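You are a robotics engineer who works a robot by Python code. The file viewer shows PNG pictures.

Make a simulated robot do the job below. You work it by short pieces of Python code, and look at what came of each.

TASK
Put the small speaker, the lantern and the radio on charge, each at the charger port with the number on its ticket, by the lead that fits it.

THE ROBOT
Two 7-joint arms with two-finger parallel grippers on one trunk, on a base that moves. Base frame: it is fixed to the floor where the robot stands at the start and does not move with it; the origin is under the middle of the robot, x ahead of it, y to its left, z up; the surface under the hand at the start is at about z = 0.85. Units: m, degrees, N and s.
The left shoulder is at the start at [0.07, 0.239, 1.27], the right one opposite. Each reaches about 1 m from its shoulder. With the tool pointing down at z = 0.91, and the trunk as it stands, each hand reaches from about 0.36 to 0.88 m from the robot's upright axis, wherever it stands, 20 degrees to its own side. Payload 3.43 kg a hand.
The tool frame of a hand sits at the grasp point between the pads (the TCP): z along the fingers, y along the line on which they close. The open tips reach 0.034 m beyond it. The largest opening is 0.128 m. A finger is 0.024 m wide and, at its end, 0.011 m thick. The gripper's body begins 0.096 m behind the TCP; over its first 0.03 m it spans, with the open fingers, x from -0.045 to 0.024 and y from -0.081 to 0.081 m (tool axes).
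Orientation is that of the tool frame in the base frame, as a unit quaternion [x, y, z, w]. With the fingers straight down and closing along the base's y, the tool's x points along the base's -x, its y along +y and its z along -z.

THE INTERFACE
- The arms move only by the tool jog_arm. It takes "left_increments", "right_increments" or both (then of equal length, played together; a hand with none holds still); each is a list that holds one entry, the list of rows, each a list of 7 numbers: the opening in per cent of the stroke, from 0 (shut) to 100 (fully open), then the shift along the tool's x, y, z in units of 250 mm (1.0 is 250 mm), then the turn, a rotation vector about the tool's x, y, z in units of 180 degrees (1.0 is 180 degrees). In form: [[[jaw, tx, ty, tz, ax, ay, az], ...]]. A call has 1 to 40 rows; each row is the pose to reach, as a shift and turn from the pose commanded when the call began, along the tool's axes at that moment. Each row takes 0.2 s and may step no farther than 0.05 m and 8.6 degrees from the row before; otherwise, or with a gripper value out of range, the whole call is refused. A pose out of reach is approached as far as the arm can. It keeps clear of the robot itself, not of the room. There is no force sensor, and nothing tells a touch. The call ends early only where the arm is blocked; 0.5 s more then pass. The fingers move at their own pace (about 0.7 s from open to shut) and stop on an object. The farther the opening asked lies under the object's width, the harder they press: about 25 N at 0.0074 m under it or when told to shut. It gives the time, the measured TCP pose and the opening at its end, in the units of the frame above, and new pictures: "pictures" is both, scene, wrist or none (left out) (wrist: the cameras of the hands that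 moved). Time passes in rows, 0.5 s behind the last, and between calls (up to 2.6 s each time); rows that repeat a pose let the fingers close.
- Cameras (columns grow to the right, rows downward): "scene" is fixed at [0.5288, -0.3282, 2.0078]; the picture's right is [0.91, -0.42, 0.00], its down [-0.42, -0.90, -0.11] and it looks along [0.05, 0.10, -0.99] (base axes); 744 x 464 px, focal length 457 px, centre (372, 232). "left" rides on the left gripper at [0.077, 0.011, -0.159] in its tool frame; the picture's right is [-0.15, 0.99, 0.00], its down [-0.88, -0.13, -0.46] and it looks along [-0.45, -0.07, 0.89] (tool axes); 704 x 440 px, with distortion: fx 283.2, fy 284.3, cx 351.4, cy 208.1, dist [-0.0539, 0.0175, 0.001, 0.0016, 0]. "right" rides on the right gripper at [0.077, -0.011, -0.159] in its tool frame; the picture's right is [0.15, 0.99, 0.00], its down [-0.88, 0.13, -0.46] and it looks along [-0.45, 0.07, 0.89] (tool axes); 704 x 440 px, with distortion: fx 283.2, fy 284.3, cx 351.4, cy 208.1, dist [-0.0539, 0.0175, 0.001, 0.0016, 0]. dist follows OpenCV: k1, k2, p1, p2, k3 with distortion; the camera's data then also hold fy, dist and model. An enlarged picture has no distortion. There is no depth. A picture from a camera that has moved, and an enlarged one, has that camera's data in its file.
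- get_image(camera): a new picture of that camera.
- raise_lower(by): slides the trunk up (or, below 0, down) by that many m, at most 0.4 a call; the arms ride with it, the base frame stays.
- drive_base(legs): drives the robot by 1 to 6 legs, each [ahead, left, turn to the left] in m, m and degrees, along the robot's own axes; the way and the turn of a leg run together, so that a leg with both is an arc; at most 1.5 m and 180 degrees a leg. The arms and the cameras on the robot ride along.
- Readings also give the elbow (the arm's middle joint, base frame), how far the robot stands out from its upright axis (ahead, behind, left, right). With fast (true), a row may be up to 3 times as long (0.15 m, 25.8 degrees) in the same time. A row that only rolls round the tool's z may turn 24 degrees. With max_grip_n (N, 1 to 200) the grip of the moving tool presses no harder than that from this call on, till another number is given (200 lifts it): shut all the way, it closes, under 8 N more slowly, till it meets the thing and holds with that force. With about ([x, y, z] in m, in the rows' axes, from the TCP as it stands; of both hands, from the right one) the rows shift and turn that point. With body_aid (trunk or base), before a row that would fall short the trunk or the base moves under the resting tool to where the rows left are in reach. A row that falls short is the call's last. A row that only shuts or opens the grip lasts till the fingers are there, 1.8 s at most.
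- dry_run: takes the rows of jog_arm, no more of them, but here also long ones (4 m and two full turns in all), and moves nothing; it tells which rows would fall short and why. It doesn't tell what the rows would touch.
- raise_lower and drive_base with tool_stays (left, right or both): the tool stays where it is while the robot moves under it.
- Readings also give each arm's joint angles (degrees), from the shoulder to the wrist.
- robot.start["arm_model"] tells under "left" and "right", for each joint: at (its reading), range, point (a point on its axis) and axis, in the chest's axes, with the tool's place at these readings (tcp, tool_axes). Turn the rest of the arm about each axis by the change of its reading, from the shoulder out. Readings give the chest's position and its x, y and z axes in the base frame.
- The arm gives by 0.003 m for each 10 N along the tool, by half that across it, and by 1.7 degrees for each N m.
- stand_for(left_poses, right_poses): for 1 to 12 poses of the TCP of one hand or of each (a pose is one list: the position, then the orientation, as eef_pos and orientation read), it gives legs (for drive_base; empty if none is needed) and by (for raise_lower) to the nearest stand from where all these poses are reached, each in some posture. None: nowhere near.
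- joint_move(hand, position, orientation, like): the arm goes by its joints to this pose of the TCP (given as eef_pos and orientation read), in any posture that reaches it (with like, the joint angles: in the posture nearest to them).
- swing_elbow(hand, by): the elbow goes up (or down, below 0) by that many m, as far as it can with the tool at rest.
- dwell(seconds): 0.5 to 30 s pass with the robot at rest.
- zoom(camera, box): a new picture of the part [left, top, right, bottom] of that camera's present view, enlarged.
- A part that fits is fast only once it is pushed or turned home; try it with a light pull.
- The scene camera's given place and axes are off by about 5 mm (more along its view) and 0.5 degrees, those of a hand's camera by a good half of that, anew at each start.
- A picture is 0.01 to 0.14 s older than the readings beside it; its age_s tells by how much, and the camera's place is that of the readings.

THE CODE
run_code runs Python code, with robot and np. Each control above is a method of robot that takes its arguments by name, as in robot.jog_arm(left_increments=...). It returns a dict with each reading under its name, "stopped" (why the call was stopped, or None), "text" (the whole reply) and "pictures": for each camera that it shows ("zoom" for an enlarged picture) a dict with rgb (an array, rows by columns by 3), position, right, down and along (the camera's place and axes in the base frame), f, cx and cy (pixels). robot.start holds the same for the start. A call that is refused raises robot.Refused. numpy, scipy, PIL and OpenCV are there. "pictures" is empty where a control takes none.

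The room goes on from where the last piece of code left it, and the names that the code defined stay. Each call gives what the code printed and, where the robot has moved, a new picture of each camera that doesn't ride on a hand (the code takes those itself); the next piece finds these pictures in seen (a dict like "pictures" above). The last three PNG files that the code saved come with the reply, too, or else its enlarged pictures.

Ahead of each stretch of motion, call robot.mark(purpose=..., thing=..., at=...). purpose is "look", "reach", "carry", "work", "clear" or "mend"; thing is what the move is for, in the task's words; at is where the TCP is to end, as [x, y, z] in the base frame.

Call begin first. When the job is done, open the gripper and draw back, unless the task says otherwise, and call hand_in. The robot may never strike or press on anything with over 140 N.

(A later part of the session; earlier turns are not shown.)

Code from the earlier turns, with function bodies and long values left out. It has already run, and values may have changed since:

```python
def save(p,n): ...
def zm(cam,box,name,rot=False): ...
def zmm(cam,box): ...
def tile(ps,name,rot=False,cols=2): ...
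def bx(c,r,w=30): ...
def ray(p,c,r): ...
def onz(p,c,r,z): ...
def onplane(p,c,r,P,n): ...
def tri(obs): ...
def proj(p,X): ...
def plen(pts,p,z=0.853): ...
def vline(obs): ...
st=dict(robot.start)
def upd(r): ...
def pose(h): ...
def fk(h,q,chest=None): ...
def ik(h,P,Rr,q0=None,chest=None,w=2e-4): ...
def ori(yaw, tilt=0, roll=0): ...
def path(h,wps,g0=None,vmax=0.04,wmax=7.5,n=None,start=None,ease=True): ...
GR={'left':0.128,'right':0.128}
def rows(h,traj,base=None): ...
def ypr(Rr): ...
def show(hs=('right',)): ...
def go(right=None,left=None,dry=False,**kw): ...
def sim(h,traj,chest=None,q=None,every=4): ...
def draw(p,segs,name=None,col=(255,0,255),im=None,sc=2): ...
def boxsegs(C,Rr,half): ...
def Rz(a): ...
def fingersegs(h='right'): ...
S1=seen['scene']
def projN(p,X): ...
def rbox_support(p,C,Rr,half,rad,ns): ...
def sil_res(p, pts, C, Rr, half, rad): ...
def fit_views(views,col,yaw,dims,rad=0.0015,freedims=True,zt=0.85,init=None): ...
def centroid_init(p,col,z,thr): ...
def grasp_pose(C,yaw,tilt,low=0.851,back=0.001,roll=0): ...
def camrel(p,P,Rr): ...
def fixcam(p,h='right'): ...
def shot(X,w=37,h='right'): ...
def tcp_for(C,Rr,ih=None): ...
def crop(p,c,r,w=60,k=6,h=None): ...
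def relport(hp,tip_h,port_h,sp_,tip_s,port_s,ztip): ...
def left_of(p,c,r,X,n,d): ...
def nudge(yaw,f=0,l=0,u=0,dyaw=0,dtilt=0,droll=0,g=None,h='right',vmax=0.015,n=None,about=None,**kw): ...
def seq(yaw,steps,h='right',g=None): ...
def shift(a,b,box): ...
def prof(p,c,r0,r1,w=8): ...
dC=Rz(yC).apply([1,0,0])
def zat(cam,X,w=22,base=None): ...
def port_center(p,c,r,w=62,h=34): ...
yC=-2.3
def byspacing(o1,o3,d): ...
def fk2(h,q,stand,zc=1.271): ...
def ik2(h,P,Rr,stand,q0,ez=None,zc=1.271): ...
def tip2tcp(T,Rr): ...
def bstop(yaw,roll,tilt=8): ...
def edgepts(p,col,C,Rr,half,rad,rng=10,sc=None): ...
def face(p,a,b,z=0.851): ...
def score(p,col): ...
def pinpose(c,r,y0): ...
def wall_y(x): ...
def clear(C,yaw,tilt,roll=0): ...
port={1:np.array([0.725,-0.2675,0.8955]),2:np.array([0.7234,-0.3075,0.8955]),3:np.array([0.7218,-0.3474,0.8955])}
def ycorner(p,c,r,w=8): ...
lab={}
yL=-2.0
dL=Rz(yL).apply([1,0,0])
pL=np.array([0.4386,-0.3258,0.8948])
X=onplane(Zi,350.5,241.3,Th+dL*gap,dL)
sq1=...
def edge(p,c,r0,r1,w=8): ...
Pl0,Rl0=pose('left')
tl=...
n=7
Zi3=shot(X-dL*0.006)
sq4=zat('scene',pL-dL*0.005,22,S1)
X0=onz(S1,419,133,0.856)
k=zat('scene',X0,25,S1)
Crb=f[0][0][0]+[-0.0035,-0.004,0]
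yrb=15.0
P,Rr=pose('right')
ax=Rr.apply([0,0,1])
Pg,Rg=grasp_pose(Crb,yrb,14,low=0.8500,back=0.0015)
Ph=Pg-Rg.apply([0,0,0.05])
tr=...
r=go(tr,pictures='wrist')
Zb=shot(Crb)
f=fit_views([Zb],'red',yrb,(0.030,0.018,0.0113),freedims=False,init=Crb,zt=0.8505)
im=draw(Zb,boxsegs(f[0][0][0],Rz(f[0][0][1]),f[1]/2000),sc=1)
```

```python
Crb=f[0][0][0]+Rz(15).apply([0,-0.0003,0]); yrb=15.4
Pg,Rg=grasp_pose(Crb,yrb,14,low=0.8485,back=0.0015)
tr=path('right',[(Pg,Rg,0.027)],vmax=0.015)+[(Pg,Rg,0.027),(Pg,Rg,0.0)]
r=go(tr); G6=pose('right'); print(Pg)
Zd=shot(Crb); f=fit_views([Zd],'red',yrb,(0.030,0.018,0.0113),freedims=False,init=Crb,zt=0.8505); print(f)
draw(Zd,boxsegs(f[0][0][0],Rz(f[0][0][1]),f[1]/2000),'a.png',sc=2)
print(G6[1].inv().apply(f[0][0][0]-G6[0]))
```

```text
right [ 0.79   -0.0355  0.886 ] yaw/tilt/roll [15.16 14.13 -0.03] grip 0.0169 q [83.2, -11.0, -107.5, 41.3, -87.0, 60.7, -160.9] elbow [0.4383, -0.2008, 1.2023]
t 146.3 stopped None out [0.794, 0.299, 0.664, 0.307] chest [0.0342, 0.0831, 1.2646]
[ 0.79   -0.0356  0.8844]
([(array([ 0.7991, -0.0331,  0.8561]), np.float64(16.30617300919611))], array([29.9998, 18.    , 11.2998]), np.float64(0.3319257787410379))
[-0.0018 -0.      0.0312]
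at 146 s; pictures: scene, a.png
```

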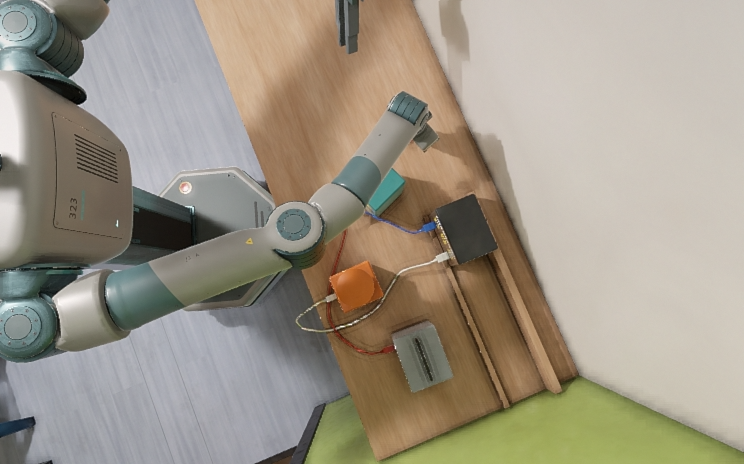

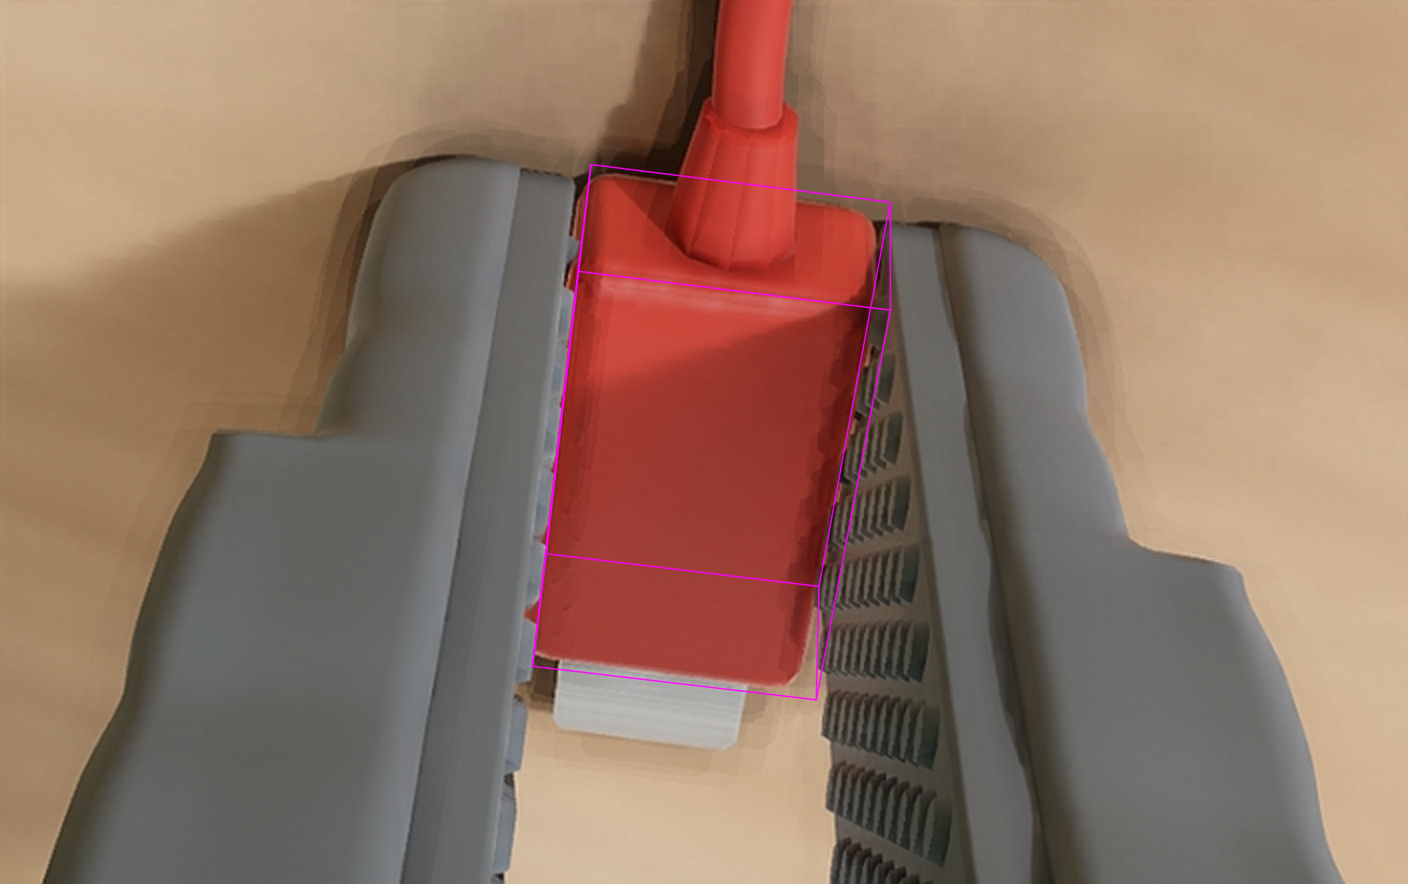

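```python
inhand=np.array([-0.0018,-0.0004,0.0315])
import inspect
print(lab, port, dC, yC)
print(pose('right'))
r=robot.get_image(camera='scene')
from PIL import Image
Image.fromarray(r['pictures']['scene']['rgb']).resize((1488,928),Image.LANCZOS).save('scene_now.png')
r2=robot.get_image(camera='right')
Image.fromarray(r2['pictures']['right']['rgb']).resize((1408,880),Image.LANCZOS).save('right_now.png')
```

```text
{'l3r': array([0.    , 0.0121, 0.0129]), 'l3l': array([ 0.    , -0.0131,  0.0128]), 'l1l': array([0.    , 0.068 , 0.0128]), 'l1r': array([0.    , 0.0934, 0.0129]), 'l2l': array([0.    , 0.0275, 0.0129]), 'l2r': array([0.    , 0.0527, 0.0128])} {1: array([ 0.725 , -0.2675,  0.8955]), 2: array([ 0.7234, -0.3075,  0.8955]), 3: array([ 0.721 , -0.3494,  0.896 ])} [ 0.9992 -0.0401  0.    ] -2.3
(array([ 0.79  , -0.0355,  0.886 ]), Rotation.from_matrix(array([[-0.9359, -0.2616,  0.2358],
                            [-0.2538,  0.9652,  0.0634],
                            [-0.2442, -0.0005, -0.9697]])))
at 146 s; pictures: scene_now.png, right_now.png
```

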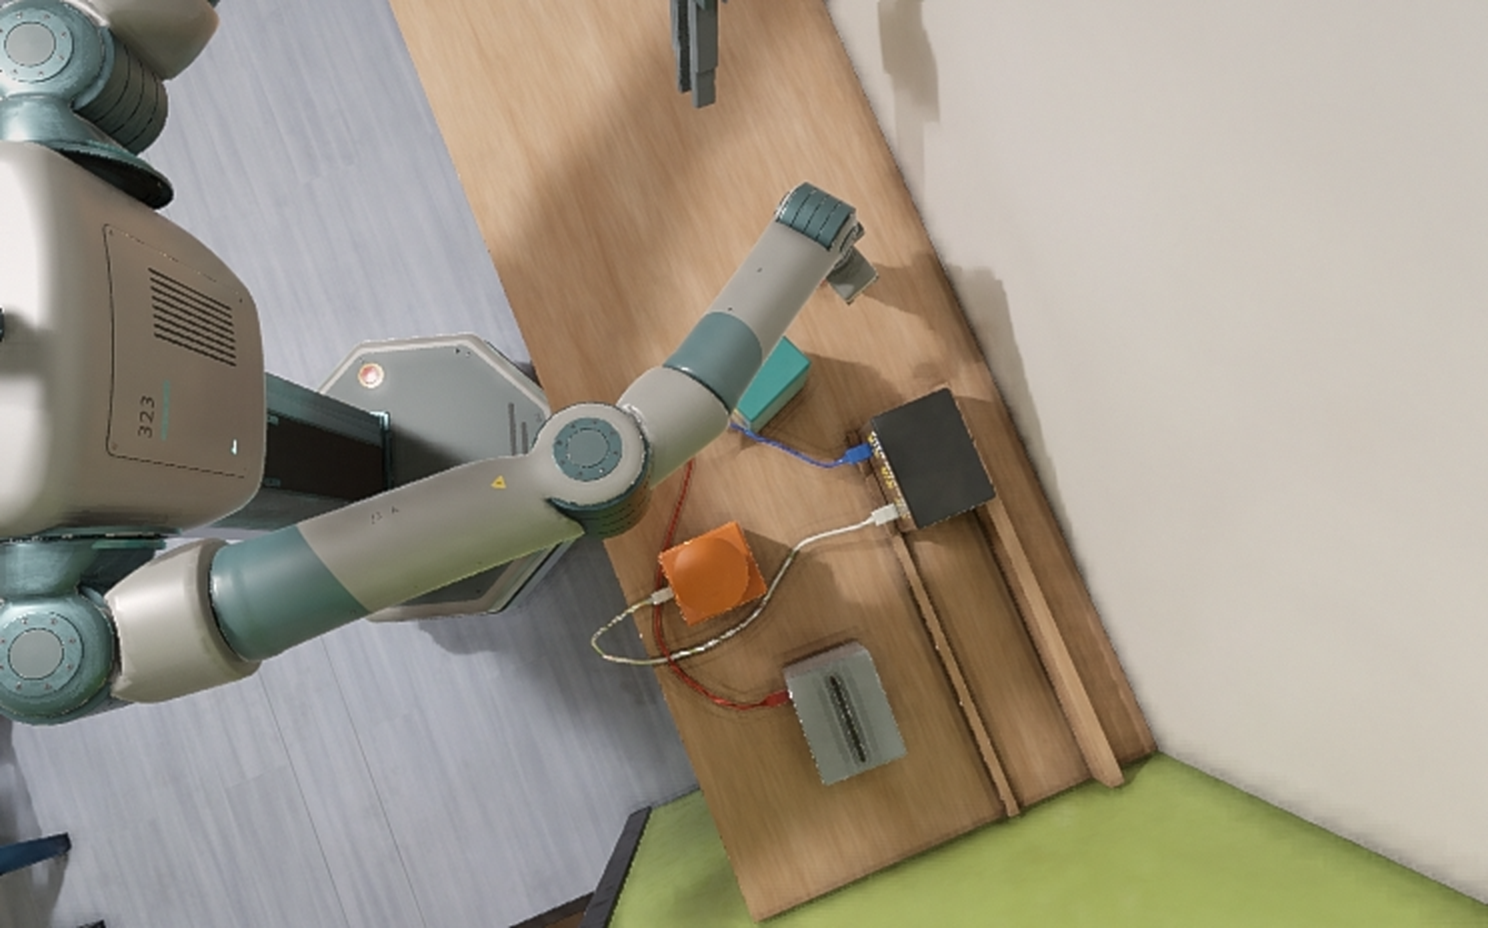

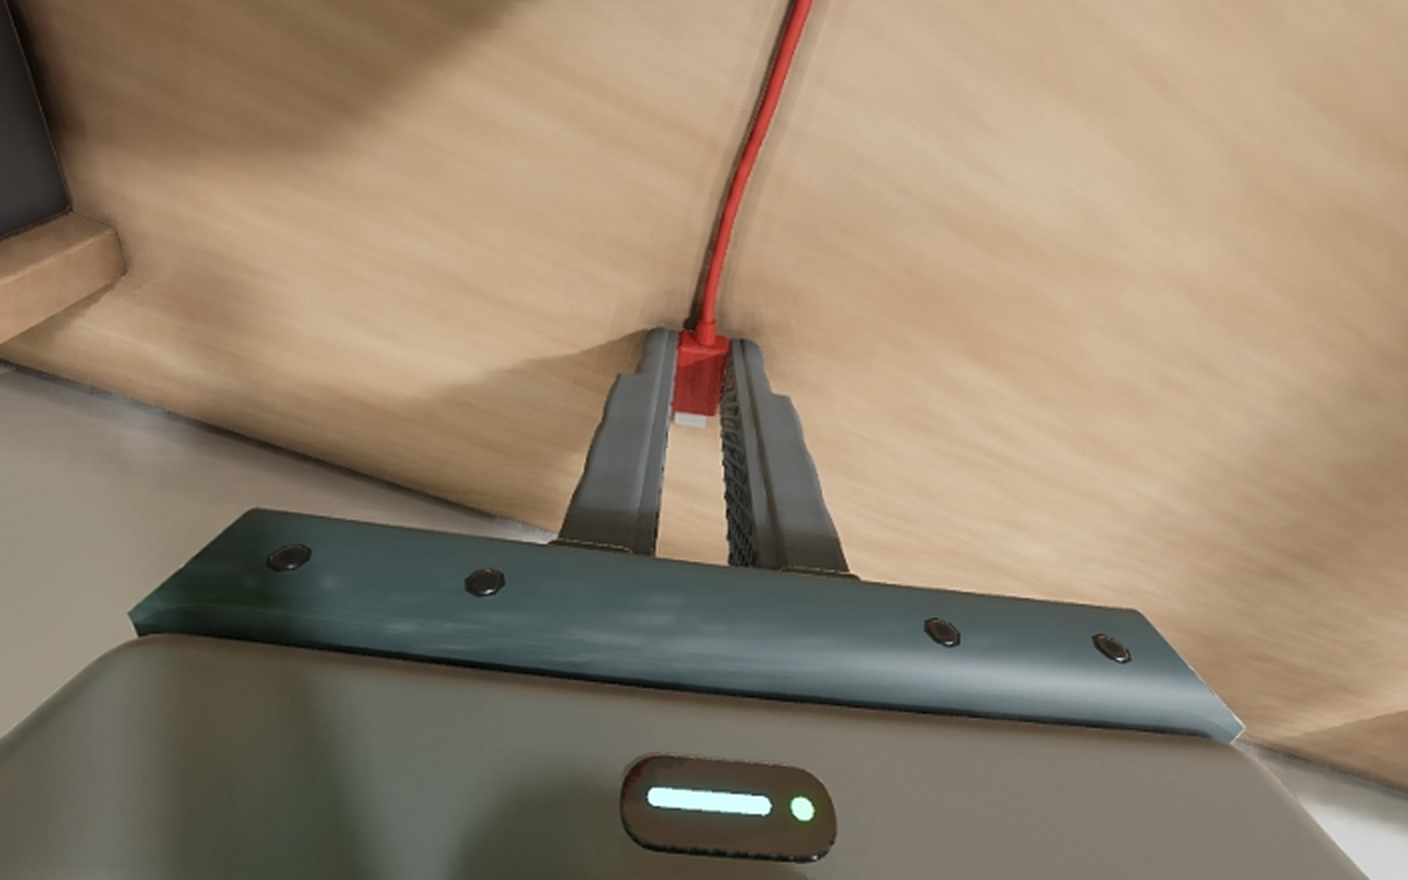

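```python
r3=robot.get_image(camera='left')
Image.fromarray(r3['pictures']['left']['rgb']).resize((1408,880),Image.LANCZOS).save('left_now.png')
print(GR, st['left_eef_pos'], st['stands out'], st['chest position'])
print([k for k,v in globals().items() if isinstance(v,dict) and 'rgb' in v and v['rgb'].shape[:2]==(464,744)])
P,Rr=pose('right')
w1=[(P+[0,0,0.03],Rr,0.0)]
t1=path('right',w1,vmax=0.015)
w2=[((0.66,0.0,1.0),ori(20,14),0.),((0.48,0.03,1.03),ori(28,10),0.),((0.385,0.03,1.08),ori(30,8),0.)]
t2=path('right',w2,start=t1[-1][:2],vmax=0.035)
q=sim('right',t1+t2,every=2)
w3=[((0.43,-0.13,1.19),ori(15,12),0.),((0.56,-0.24,1.16),ori(3,14),0.),((0.665,-0.30,1.0),ori(yC,14),0.)]
t3=path('right',w3,start=t2[-1][:2],vmax=0.035)
q=sim('right',t3,q=q,every=2)
```

```text
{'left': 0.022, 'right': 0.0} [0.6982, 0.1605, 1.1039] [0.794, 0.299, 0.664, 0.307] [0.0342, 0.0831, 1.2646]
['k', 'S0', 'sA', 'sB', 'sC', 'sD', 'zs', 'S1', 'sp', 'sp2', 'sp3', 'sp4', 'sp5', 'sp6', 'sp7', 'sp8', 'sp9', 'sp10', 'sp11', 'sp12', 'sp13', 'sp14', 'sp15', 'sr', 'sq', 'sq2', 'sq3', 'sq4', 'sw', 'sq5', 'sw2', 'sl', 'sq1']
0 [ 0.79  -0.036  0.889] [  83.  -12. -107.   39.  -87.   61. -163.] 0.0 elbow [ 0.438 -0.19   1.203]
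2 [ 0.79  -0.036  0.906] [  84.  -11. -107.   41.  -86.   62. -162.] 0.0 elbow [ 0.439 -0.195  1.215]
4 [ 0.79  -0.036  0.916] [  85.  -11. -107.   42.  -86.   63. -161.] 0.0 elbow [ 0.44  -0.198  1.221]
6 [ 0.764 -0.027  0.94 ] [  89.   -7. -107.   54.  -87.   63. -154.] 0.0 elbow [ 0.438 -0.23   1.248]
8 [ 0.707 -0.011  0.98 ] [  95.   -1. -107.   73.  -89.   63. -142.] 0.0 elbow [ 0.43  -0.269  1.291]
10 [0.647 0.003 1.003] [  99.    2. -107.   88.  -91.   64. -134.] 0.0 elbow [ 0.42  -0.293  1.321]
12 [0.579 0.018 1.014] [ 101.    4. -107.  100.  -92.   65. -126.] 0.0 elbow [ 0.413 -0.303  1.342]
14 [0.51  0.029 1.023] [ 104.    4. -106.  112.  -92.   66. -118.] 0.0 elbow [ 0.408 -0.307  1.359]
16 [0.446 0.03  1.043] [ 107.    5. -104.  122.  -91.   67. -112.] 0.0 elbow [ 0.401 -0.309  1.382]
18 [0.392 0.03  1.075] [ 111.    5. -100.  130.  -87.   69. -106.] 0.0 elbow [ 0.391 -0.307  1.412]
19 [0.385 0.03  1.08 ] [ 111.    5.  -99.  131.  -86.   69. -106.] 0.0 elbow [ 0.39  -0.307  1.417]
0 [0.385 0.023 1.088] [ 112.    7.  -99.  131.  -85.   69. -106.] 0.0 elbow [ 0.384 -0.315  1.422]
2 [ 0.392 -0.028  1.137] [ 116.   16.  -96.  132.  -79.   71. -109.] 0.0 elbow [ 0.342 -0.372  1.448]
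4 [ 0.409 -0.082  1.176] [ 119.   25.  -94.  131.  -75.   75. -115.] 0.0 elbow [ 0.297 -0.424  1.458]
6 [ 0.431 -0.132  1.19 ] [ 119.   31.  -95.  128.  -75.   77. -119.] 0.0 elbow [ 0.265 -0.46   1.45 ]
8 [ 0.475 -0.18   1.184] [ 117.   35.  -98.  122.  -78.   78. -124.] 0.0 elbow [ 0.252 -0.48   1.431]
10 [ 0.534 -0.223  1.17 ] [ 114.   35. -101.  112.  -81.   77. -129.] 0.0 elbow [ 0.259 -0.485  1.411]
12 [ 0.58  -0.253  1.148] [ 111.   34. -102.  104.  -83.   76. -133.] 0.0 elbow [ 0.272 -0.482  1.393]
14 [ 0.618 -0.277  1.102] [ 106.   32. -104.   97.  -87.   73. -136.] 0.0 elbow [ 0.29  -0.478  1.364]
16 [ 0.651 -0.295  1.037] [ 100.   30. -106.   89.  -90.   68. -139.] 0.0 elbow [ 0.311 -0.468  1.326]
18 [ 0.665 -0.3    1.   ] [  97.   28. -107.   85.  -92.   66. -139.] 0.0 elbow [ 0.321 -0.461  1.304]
at 146 s; pictures: left_now.png
```

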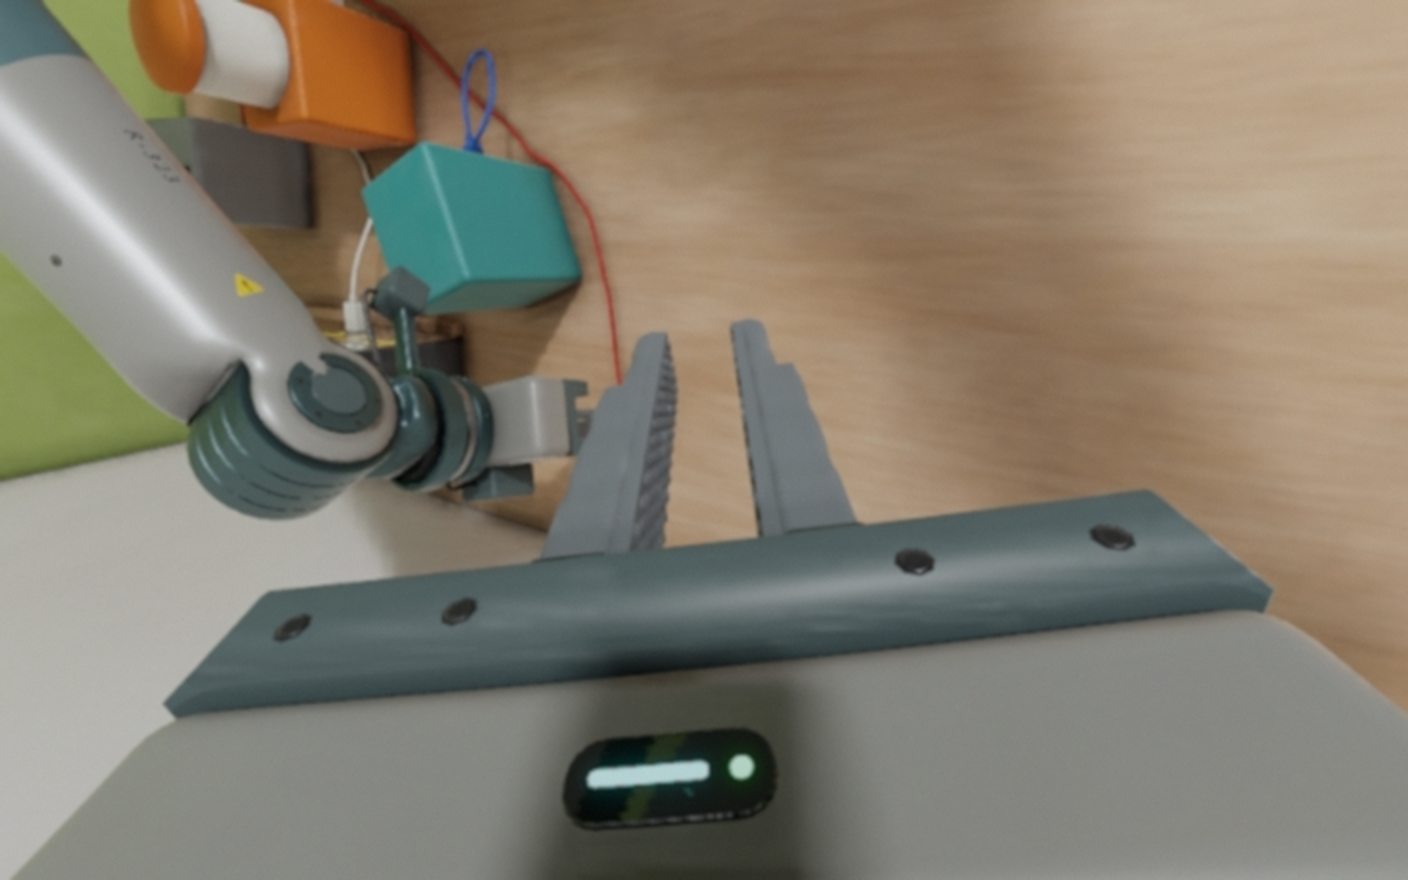

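```python
robot.mark(purpose='carry',thing="the radio's lead (big plug) to charger port 2",at=[0.68,-0.306,0.925])
P,Rr=pose('right')
t1=[(P+np.array([-0.0003*k*k*0.5,0,z]),Rr,0.0) for k,z in enumerate([0.002,0.006,0.013,0.024,0.038])]
w2=[((0.74,-0.022,0.975),ori(17,14),0.),((0.64,-0.005,1.005),ori(21,13),0.),((0.48,0.03,1.035),ori(28,10),0.),((0.385,0.035,1.08),ori(30,8),0.)]
t2=path('right',w2,start=t1[-1][:2],vmax=0.03)
print(len(t1+t2))
r=go(right=t1+t2,pictures='both')
Image.fromarray(r['pictures']['right']['rgb']).resize((1408,880),Image.LANCZOS).save('right_now.png')
r3=robot.get_image(camera='left')
Image.fromarray(r3['pictures']['left']['rgb']).resize((1408,880),Image.LANCZOS).save('left_now.png')
r4=robot.get_image(camera='scene')
Image.fromarray(r4['pictures']['scene']['rgb']).resize((1488,928),Image.LANCZOS).save('scene_now.png')
```

```text
22
right [0.3839 0.0339 1.0797] yaw/tilt/roll [30.23  7.88  0.13] grip 0.0169 q [113.0, 4.3, -99.5, 130.6, -85.0, 67.3, -105.0] elbow [0.3877, -0.2994, 1.4236]
t 151.2 stopped None out [0.675, 0.299, 0.664, 0.317] chest [0.0342, 0.0834, 1.2614]
at 151 s; pictures: scene, right_now.png, left_now.png, scene_now.png
```

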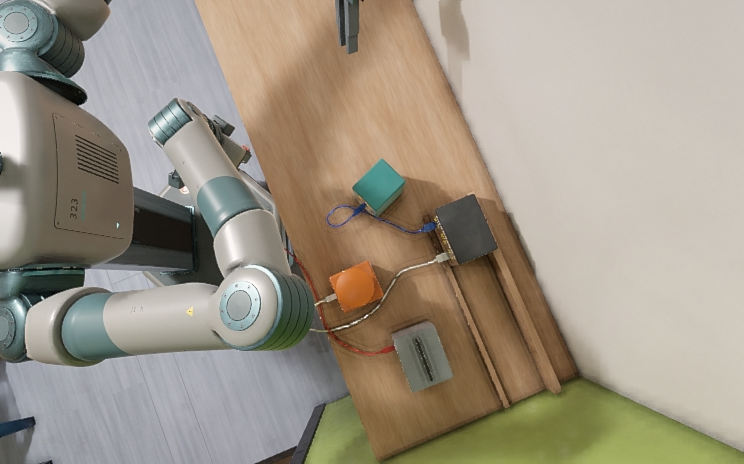

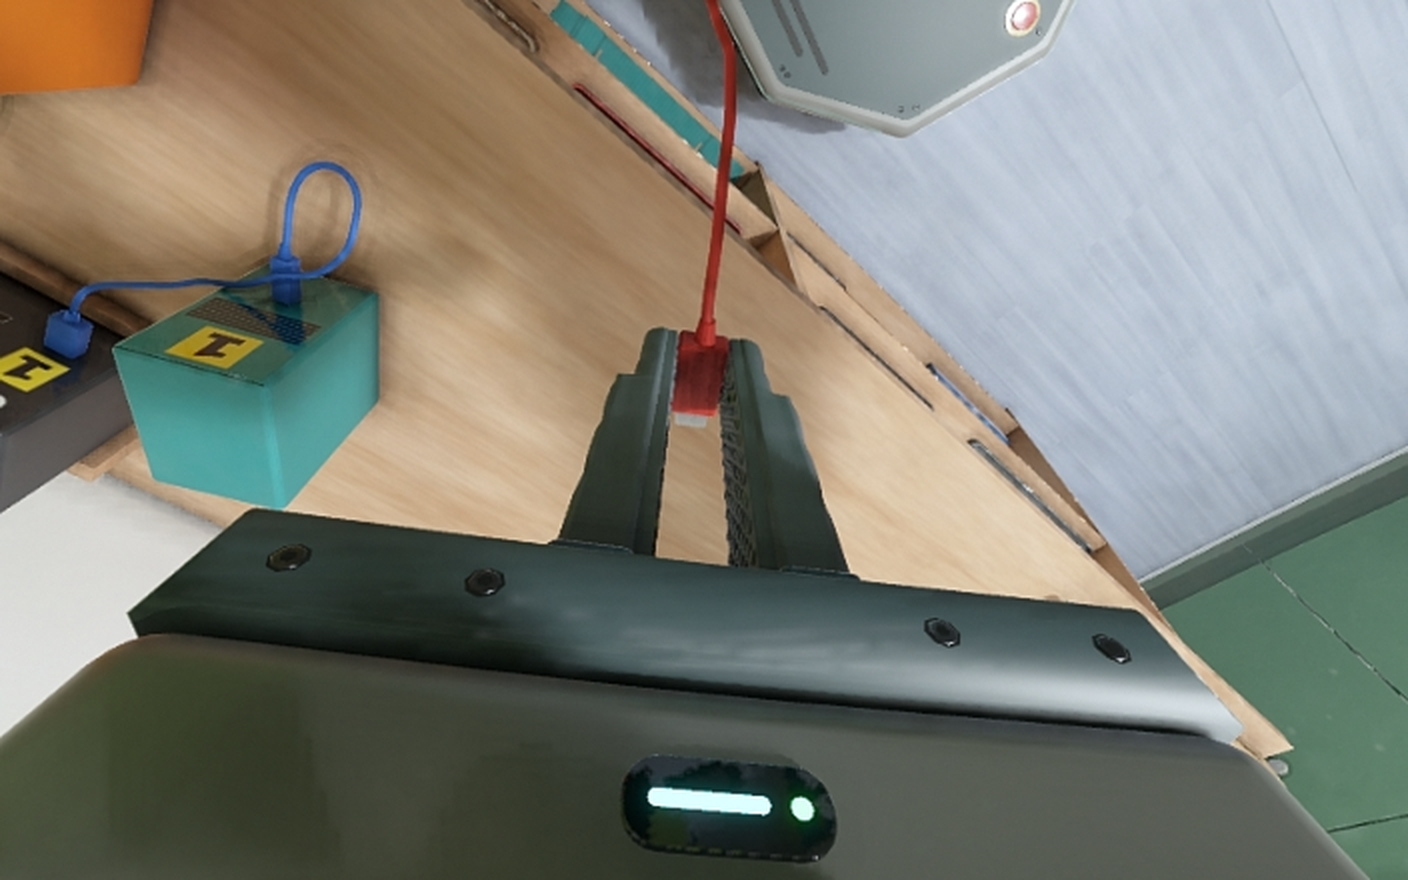

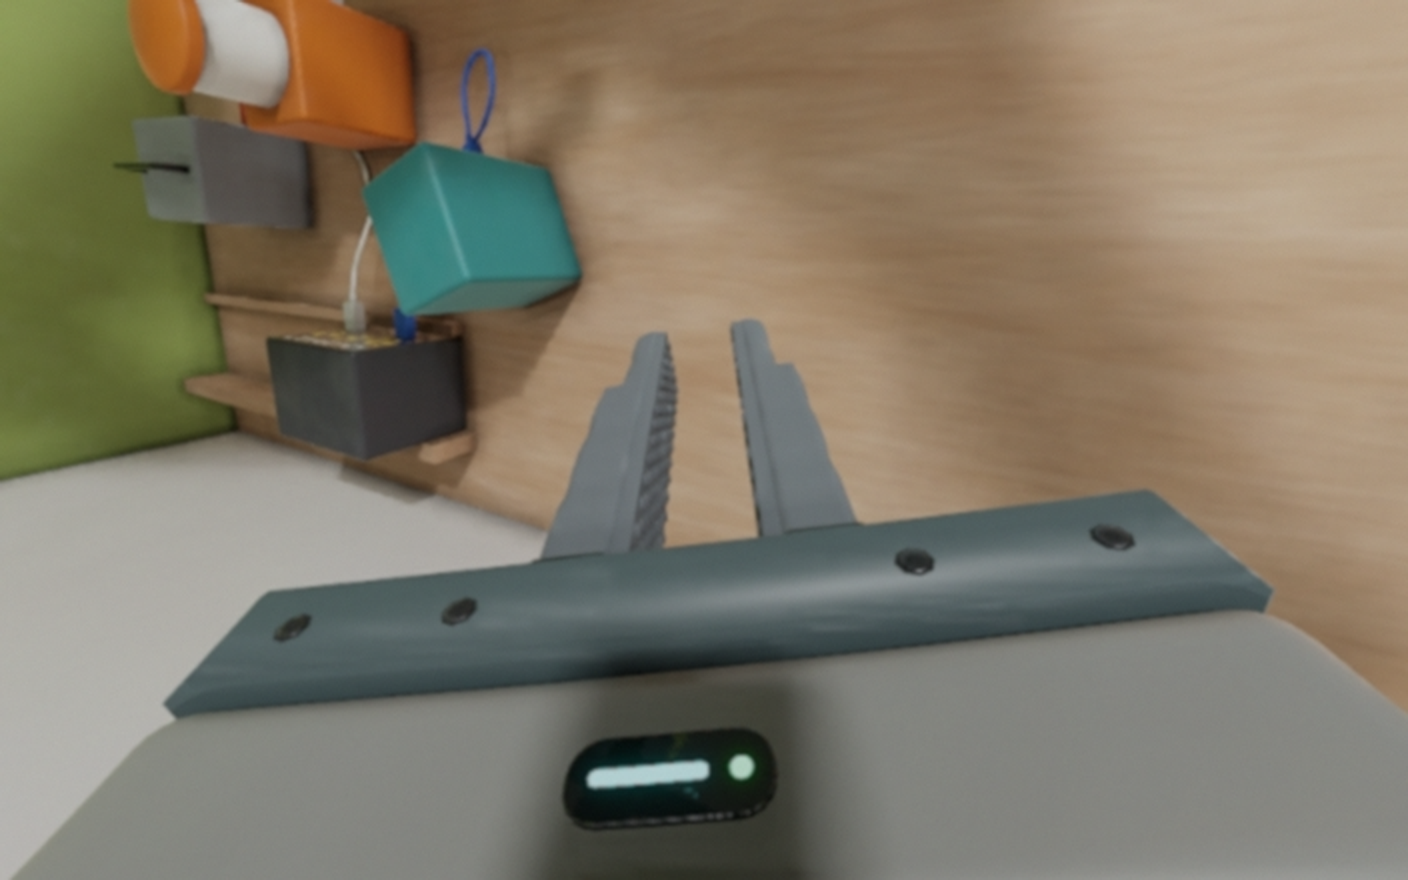

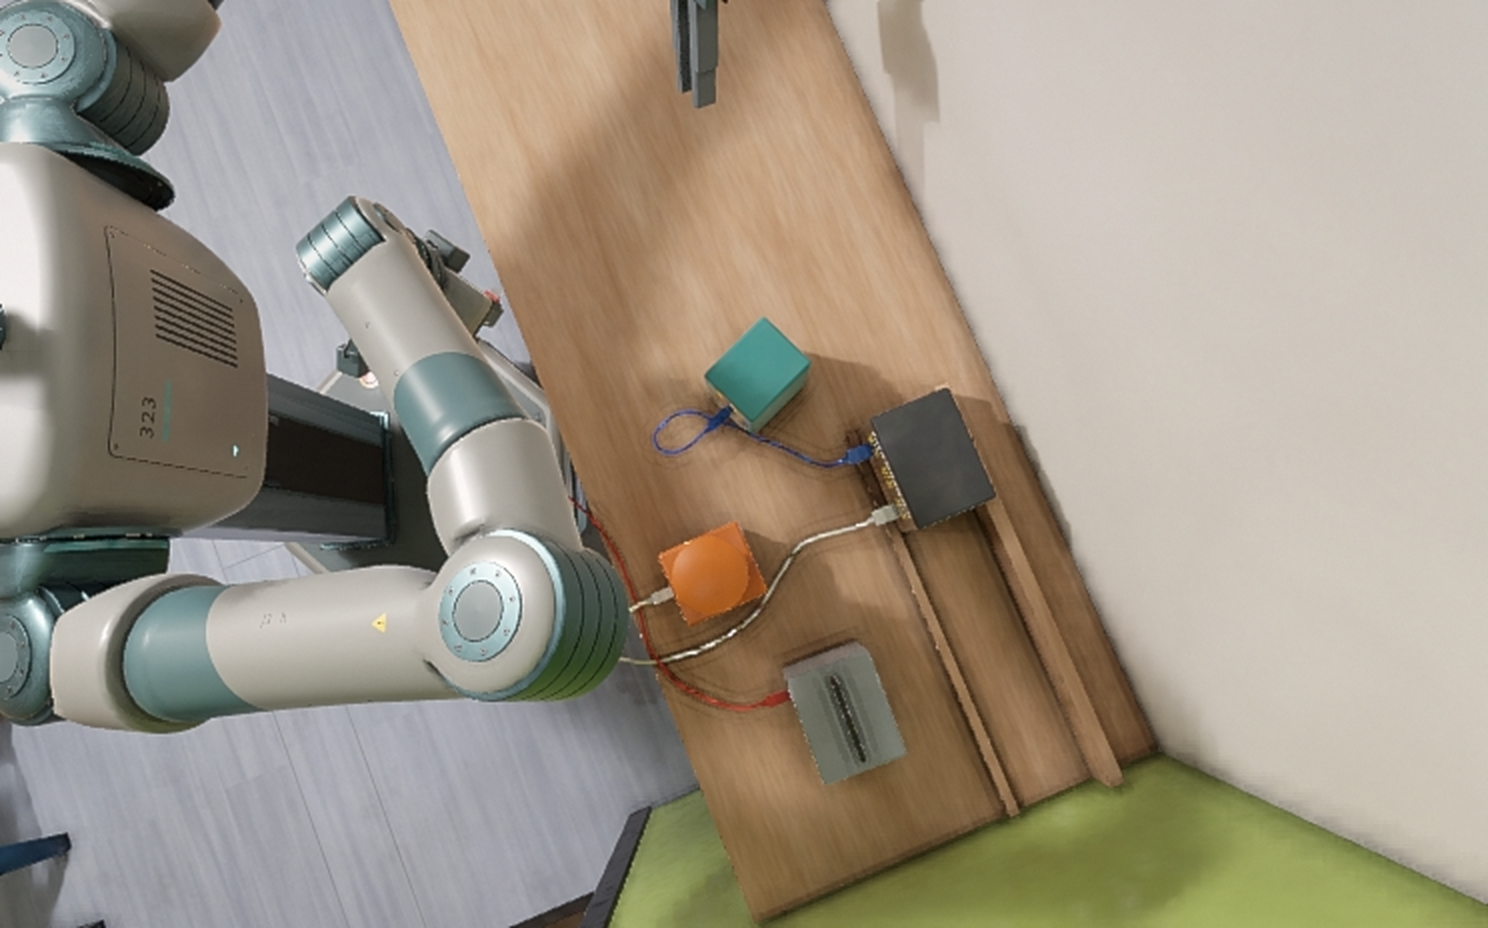

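```python
z=zmm('scene',[270,235,400,365])
Image.fromarray(z['rgb']).save('z.png')
sc=robot.get_image(camera='scene')['pictures']['scene']
for c in [(286,249),(300,265),(312,285),(320,305),(327,330),(345,347),(370,353),(385,350)]:
    print(c,onz(sc,c[0],c[1],0.86).round(3) if False else '')
```

```text
(286, 249) 
(300, 265) 
(312, 285) 
(320, 305) 
(327, 330) 
(345, 347) 
(370, 353) 
(385, 350) 
at 151 s; pictures: z.png
```

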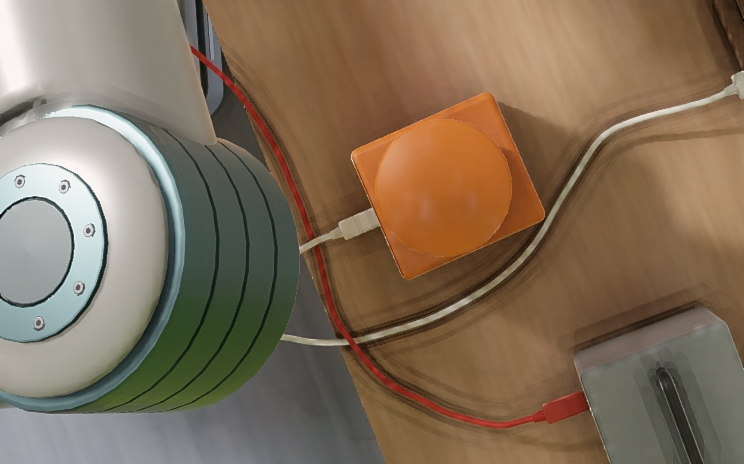

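```python
Rt=ori(yC,14); Ppre=tcp_for(port[2]-dC*(0.024+0.014),Rt); print(Ppre)
Ppre[2]=0.9243
robot.mark(purpose='carry',thing="the radio's lead (big plug) to charger port 2",at=[float(x) for x in Ppre])
w3=[((0.43,-0.08,1.18),ori(17,11),0.),((0.55,-0.205,1.16),ori(0,14),0.),((0.645,-0.288,1.04),ori(yC,14),0.),(Ppre-dC*0.008+[0,0,0.035],Rt,0.),(Ppre,Rt,0.)]
t3=path('right',w3,vmax=0.032)
print(len(t3))
q=sim('right',t3,every=3)
r=go(right=t3,dry=True)
```

```text
[ 0.6761 -0.3052  0.9256]
22
0 [0.385 0.028 1.087] [ 113.    6.  -99.  130.  -84.   68. -106.] 0.0 elbow [ 0.383 -0.308  1.428]
3 [ 0.406 -0.034  1.159] [ 119.   17.  -95.  129.  -75.   72. -112.] 0.0 elbow [ 0.328 -0.377  1.462]
6 [ 0.445 -0.102  1.179] [ 119.   26.  -97.  126.  -75.   75. -116.] 0.0 elbow [ 0.29  -0.43   1.455]
9 [ 0.515 -0.173  1.169] [ 117.   30. -101.  116.  -80.   76. -121.] 0.0 elbow [ 0.277 -0.459  1.43 ]
12 [ 0.577 -0.23   1.143] [ 113.   31. -104.  105.  -83.   74. -127.] 0.0 elbow [ 0.282 -0.468  1.402]
15 [ 0.63  -0.276  1.07 ] [ 105.   30. -107.   94.  -88.   69. -134.] 0.0 elbow [ 0.302 -0.469  1.353]
18 [ 0.662 -0.302  0.986] [  97.   28. -110.   86.  -92.   63. -139.] 0.0 elbow [ 0.321 -0.462  1.302]
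21 [ 0.676 -0.305  0.924] [  92.   26. -111.   80.  -94.   59. -141.] 0.0 elbow [ 0.335 -0.449  1.264]
every row is in reach
at 151 s; pictures: scene
```

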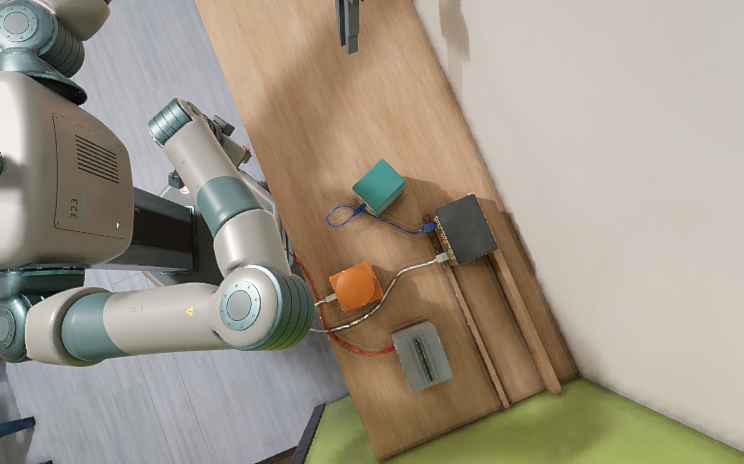

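```python
t3=path('right',w3[:4],vmax=0.032)
t3=t3[:-1]+path('right',[w3[3],w3[4]],start=t3[-2][:2],vmax=0.014,ease=False)
t3.append((Ppre,Rt,0.))
print([np.round(np.linalg.norm(t3[i+1][0]-t3[i][0]),3) for i in range(len(t3)-1)])
r=go(right=t3,pictures='wrist')
Image.fromarray(r['pictures']['right']['rgb']).resize((1408,880),Image.LANCZOS).save('right_now.png')
Z=shot(port[2]-dC*0.006)
Image.fromarray(Z['rgb']).resize((1408,880),Image.LANCZOS).save('Z.png')
ZL=zat('left',port[2]-dC*0.015,37)
Image.fromarray(ZL['rgb']).save('ZL.png')
```

```text
[np.float64(0.028), np.float64(0.036), np.float64(0.033), np.float64(0.029), np.float64(0.026), np.float64(0.028), np.float64(0.031), np.float64(0.034), np.float64(0.034), np.float64(0.032), np.float64(0.028), np.float64(0.029), np.float64(0.032), np.float64(0.034), np.float64(0.034), np.float64(0.032), np.float64(0.03), np.float64(0.031), np.float64(0.024), np.float64(0.011), np.float64(0.011), np.float64(0.011), np.float64(0.011), np.float64(0.0)]
right [ 0.6762 -0.306   0.925 ] yaw/tilt/roll [-2.46 13.79 -0.28] grip 0.0168 q [92.3, 26.3, -111.1, 81.3, -94.5, 59.5, -139.5] elbow [0.332, -0.4531, 1.2676]
t 156.5 stopped None out [0.766, 0.299, 0.663, 0.486] chest [0.0337, 0.0825, 1.2629]
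at 156 s; pictures: scene, right_now.png, Z.png, ZL.png
```

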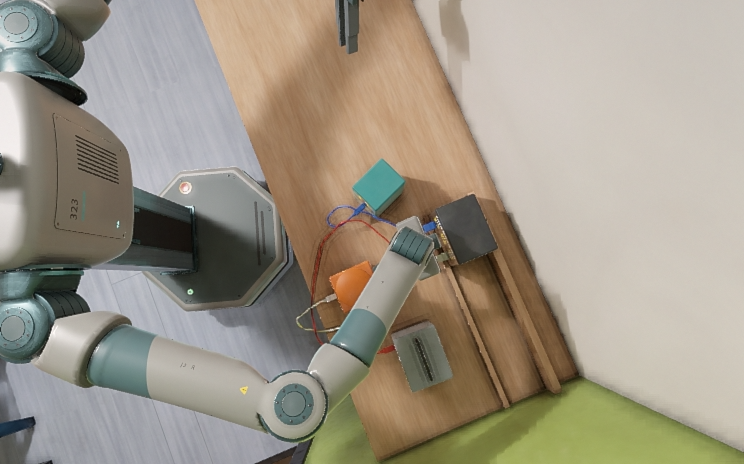

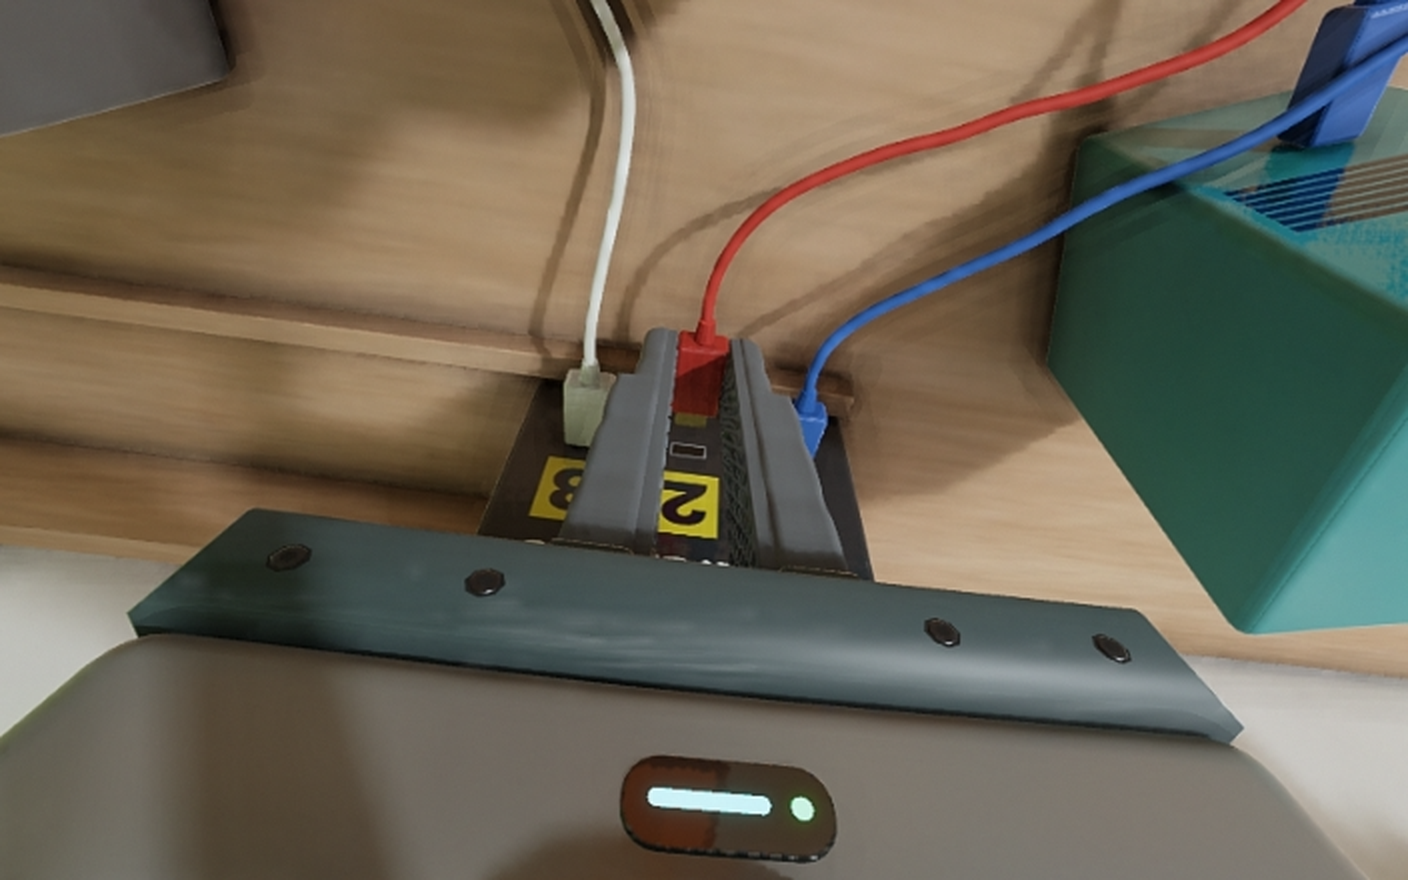

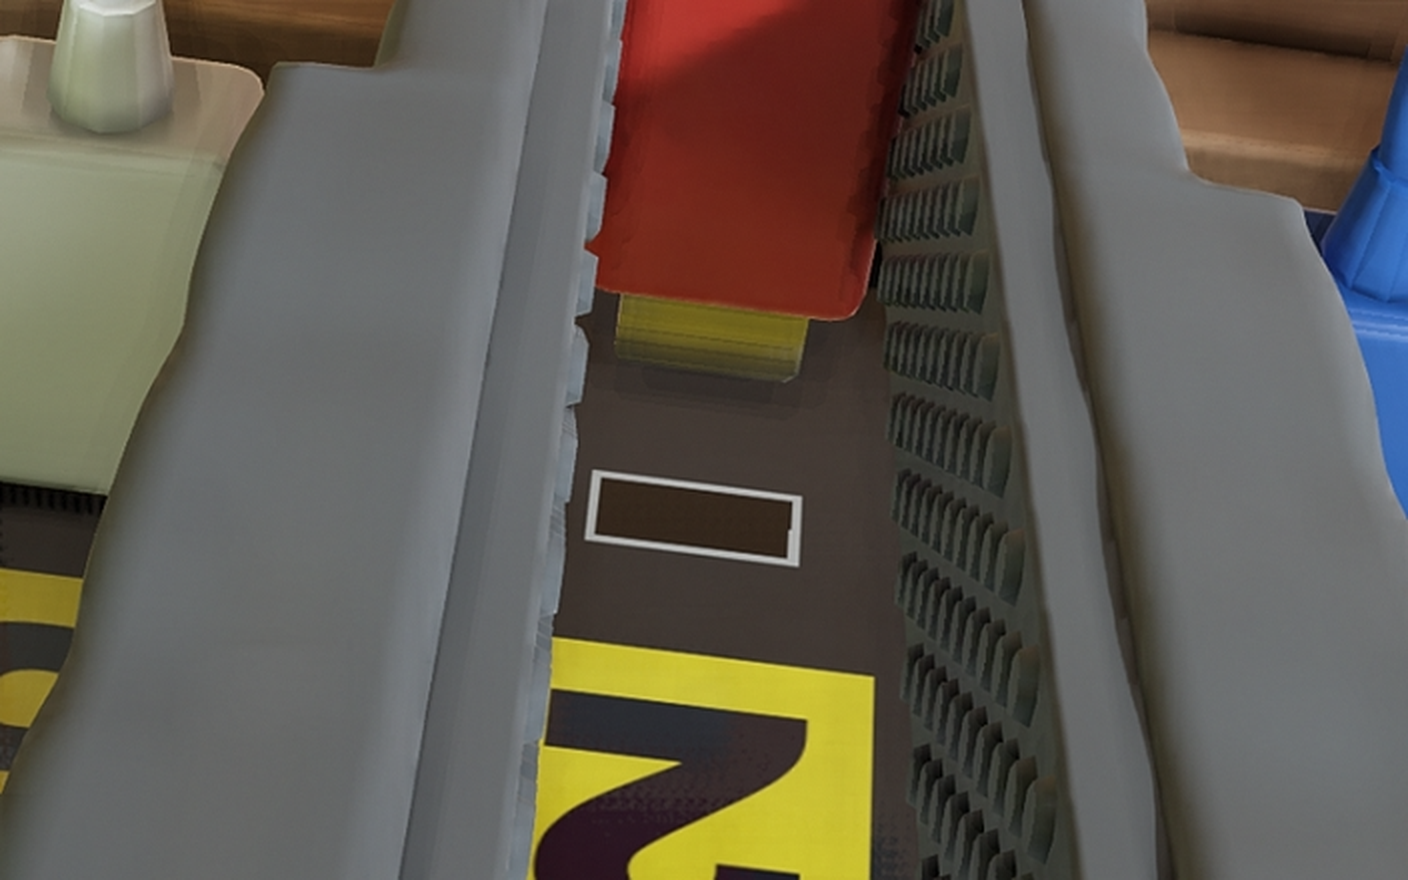

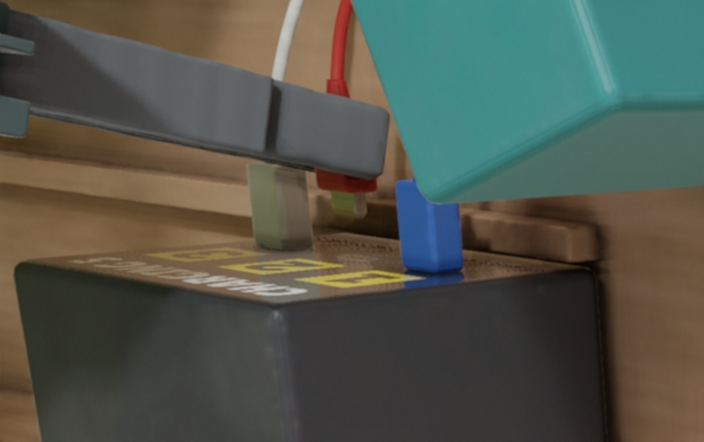

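```python
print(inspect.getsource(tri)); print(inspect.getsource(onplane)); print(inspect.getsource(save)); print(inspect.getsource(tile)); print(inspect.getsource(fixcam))
c1=crop(Z,352,215,80,8,h=75)
Image.fromarray(c1['rgb']).save('c1.png')
c2=crop(ZL,350,220,110,6,h=80)
Image.fromarray(c2['rgb']).save('c2.png')
print(port_center(Z,347,259), ycorner(Z,437,338))
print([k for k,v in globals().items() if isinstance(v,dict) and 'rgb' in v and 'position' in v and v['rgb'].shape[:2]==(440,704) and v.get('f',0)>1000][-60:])
```

```text
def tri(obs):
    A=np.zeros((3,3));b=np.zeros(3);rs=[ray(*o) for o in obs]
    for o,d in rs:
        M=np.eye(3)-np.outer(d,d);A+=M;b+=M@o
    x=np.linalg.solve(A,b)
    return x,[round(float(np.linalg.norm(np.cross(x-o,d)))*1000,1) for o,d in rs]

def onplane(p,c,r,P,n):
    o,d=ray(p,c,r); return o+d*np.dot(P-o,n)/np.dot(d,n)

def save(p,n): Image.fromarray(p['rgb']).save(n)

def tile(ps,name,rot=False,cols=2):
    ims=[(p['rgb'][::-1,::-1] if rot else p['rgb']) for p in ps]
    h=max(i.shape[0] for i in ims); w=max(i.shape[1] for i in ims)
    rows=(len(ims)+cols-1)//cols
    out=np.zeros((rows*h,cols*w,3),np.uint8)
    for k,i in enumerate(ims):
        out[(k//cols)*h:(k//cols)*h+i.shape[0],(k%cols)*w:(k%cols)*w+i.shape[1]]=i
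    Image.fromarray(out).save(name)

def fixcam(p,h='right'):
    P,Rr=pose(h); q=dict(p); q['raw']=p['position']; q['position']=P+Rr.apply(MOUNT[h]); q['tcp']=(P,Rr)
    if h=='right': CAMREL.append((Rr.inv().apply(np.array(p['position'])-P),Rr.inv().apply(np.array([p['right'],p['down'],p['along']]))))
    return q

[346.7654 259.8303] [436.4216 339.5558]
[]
at 156 s; pictures: c1.png, c2.png
```

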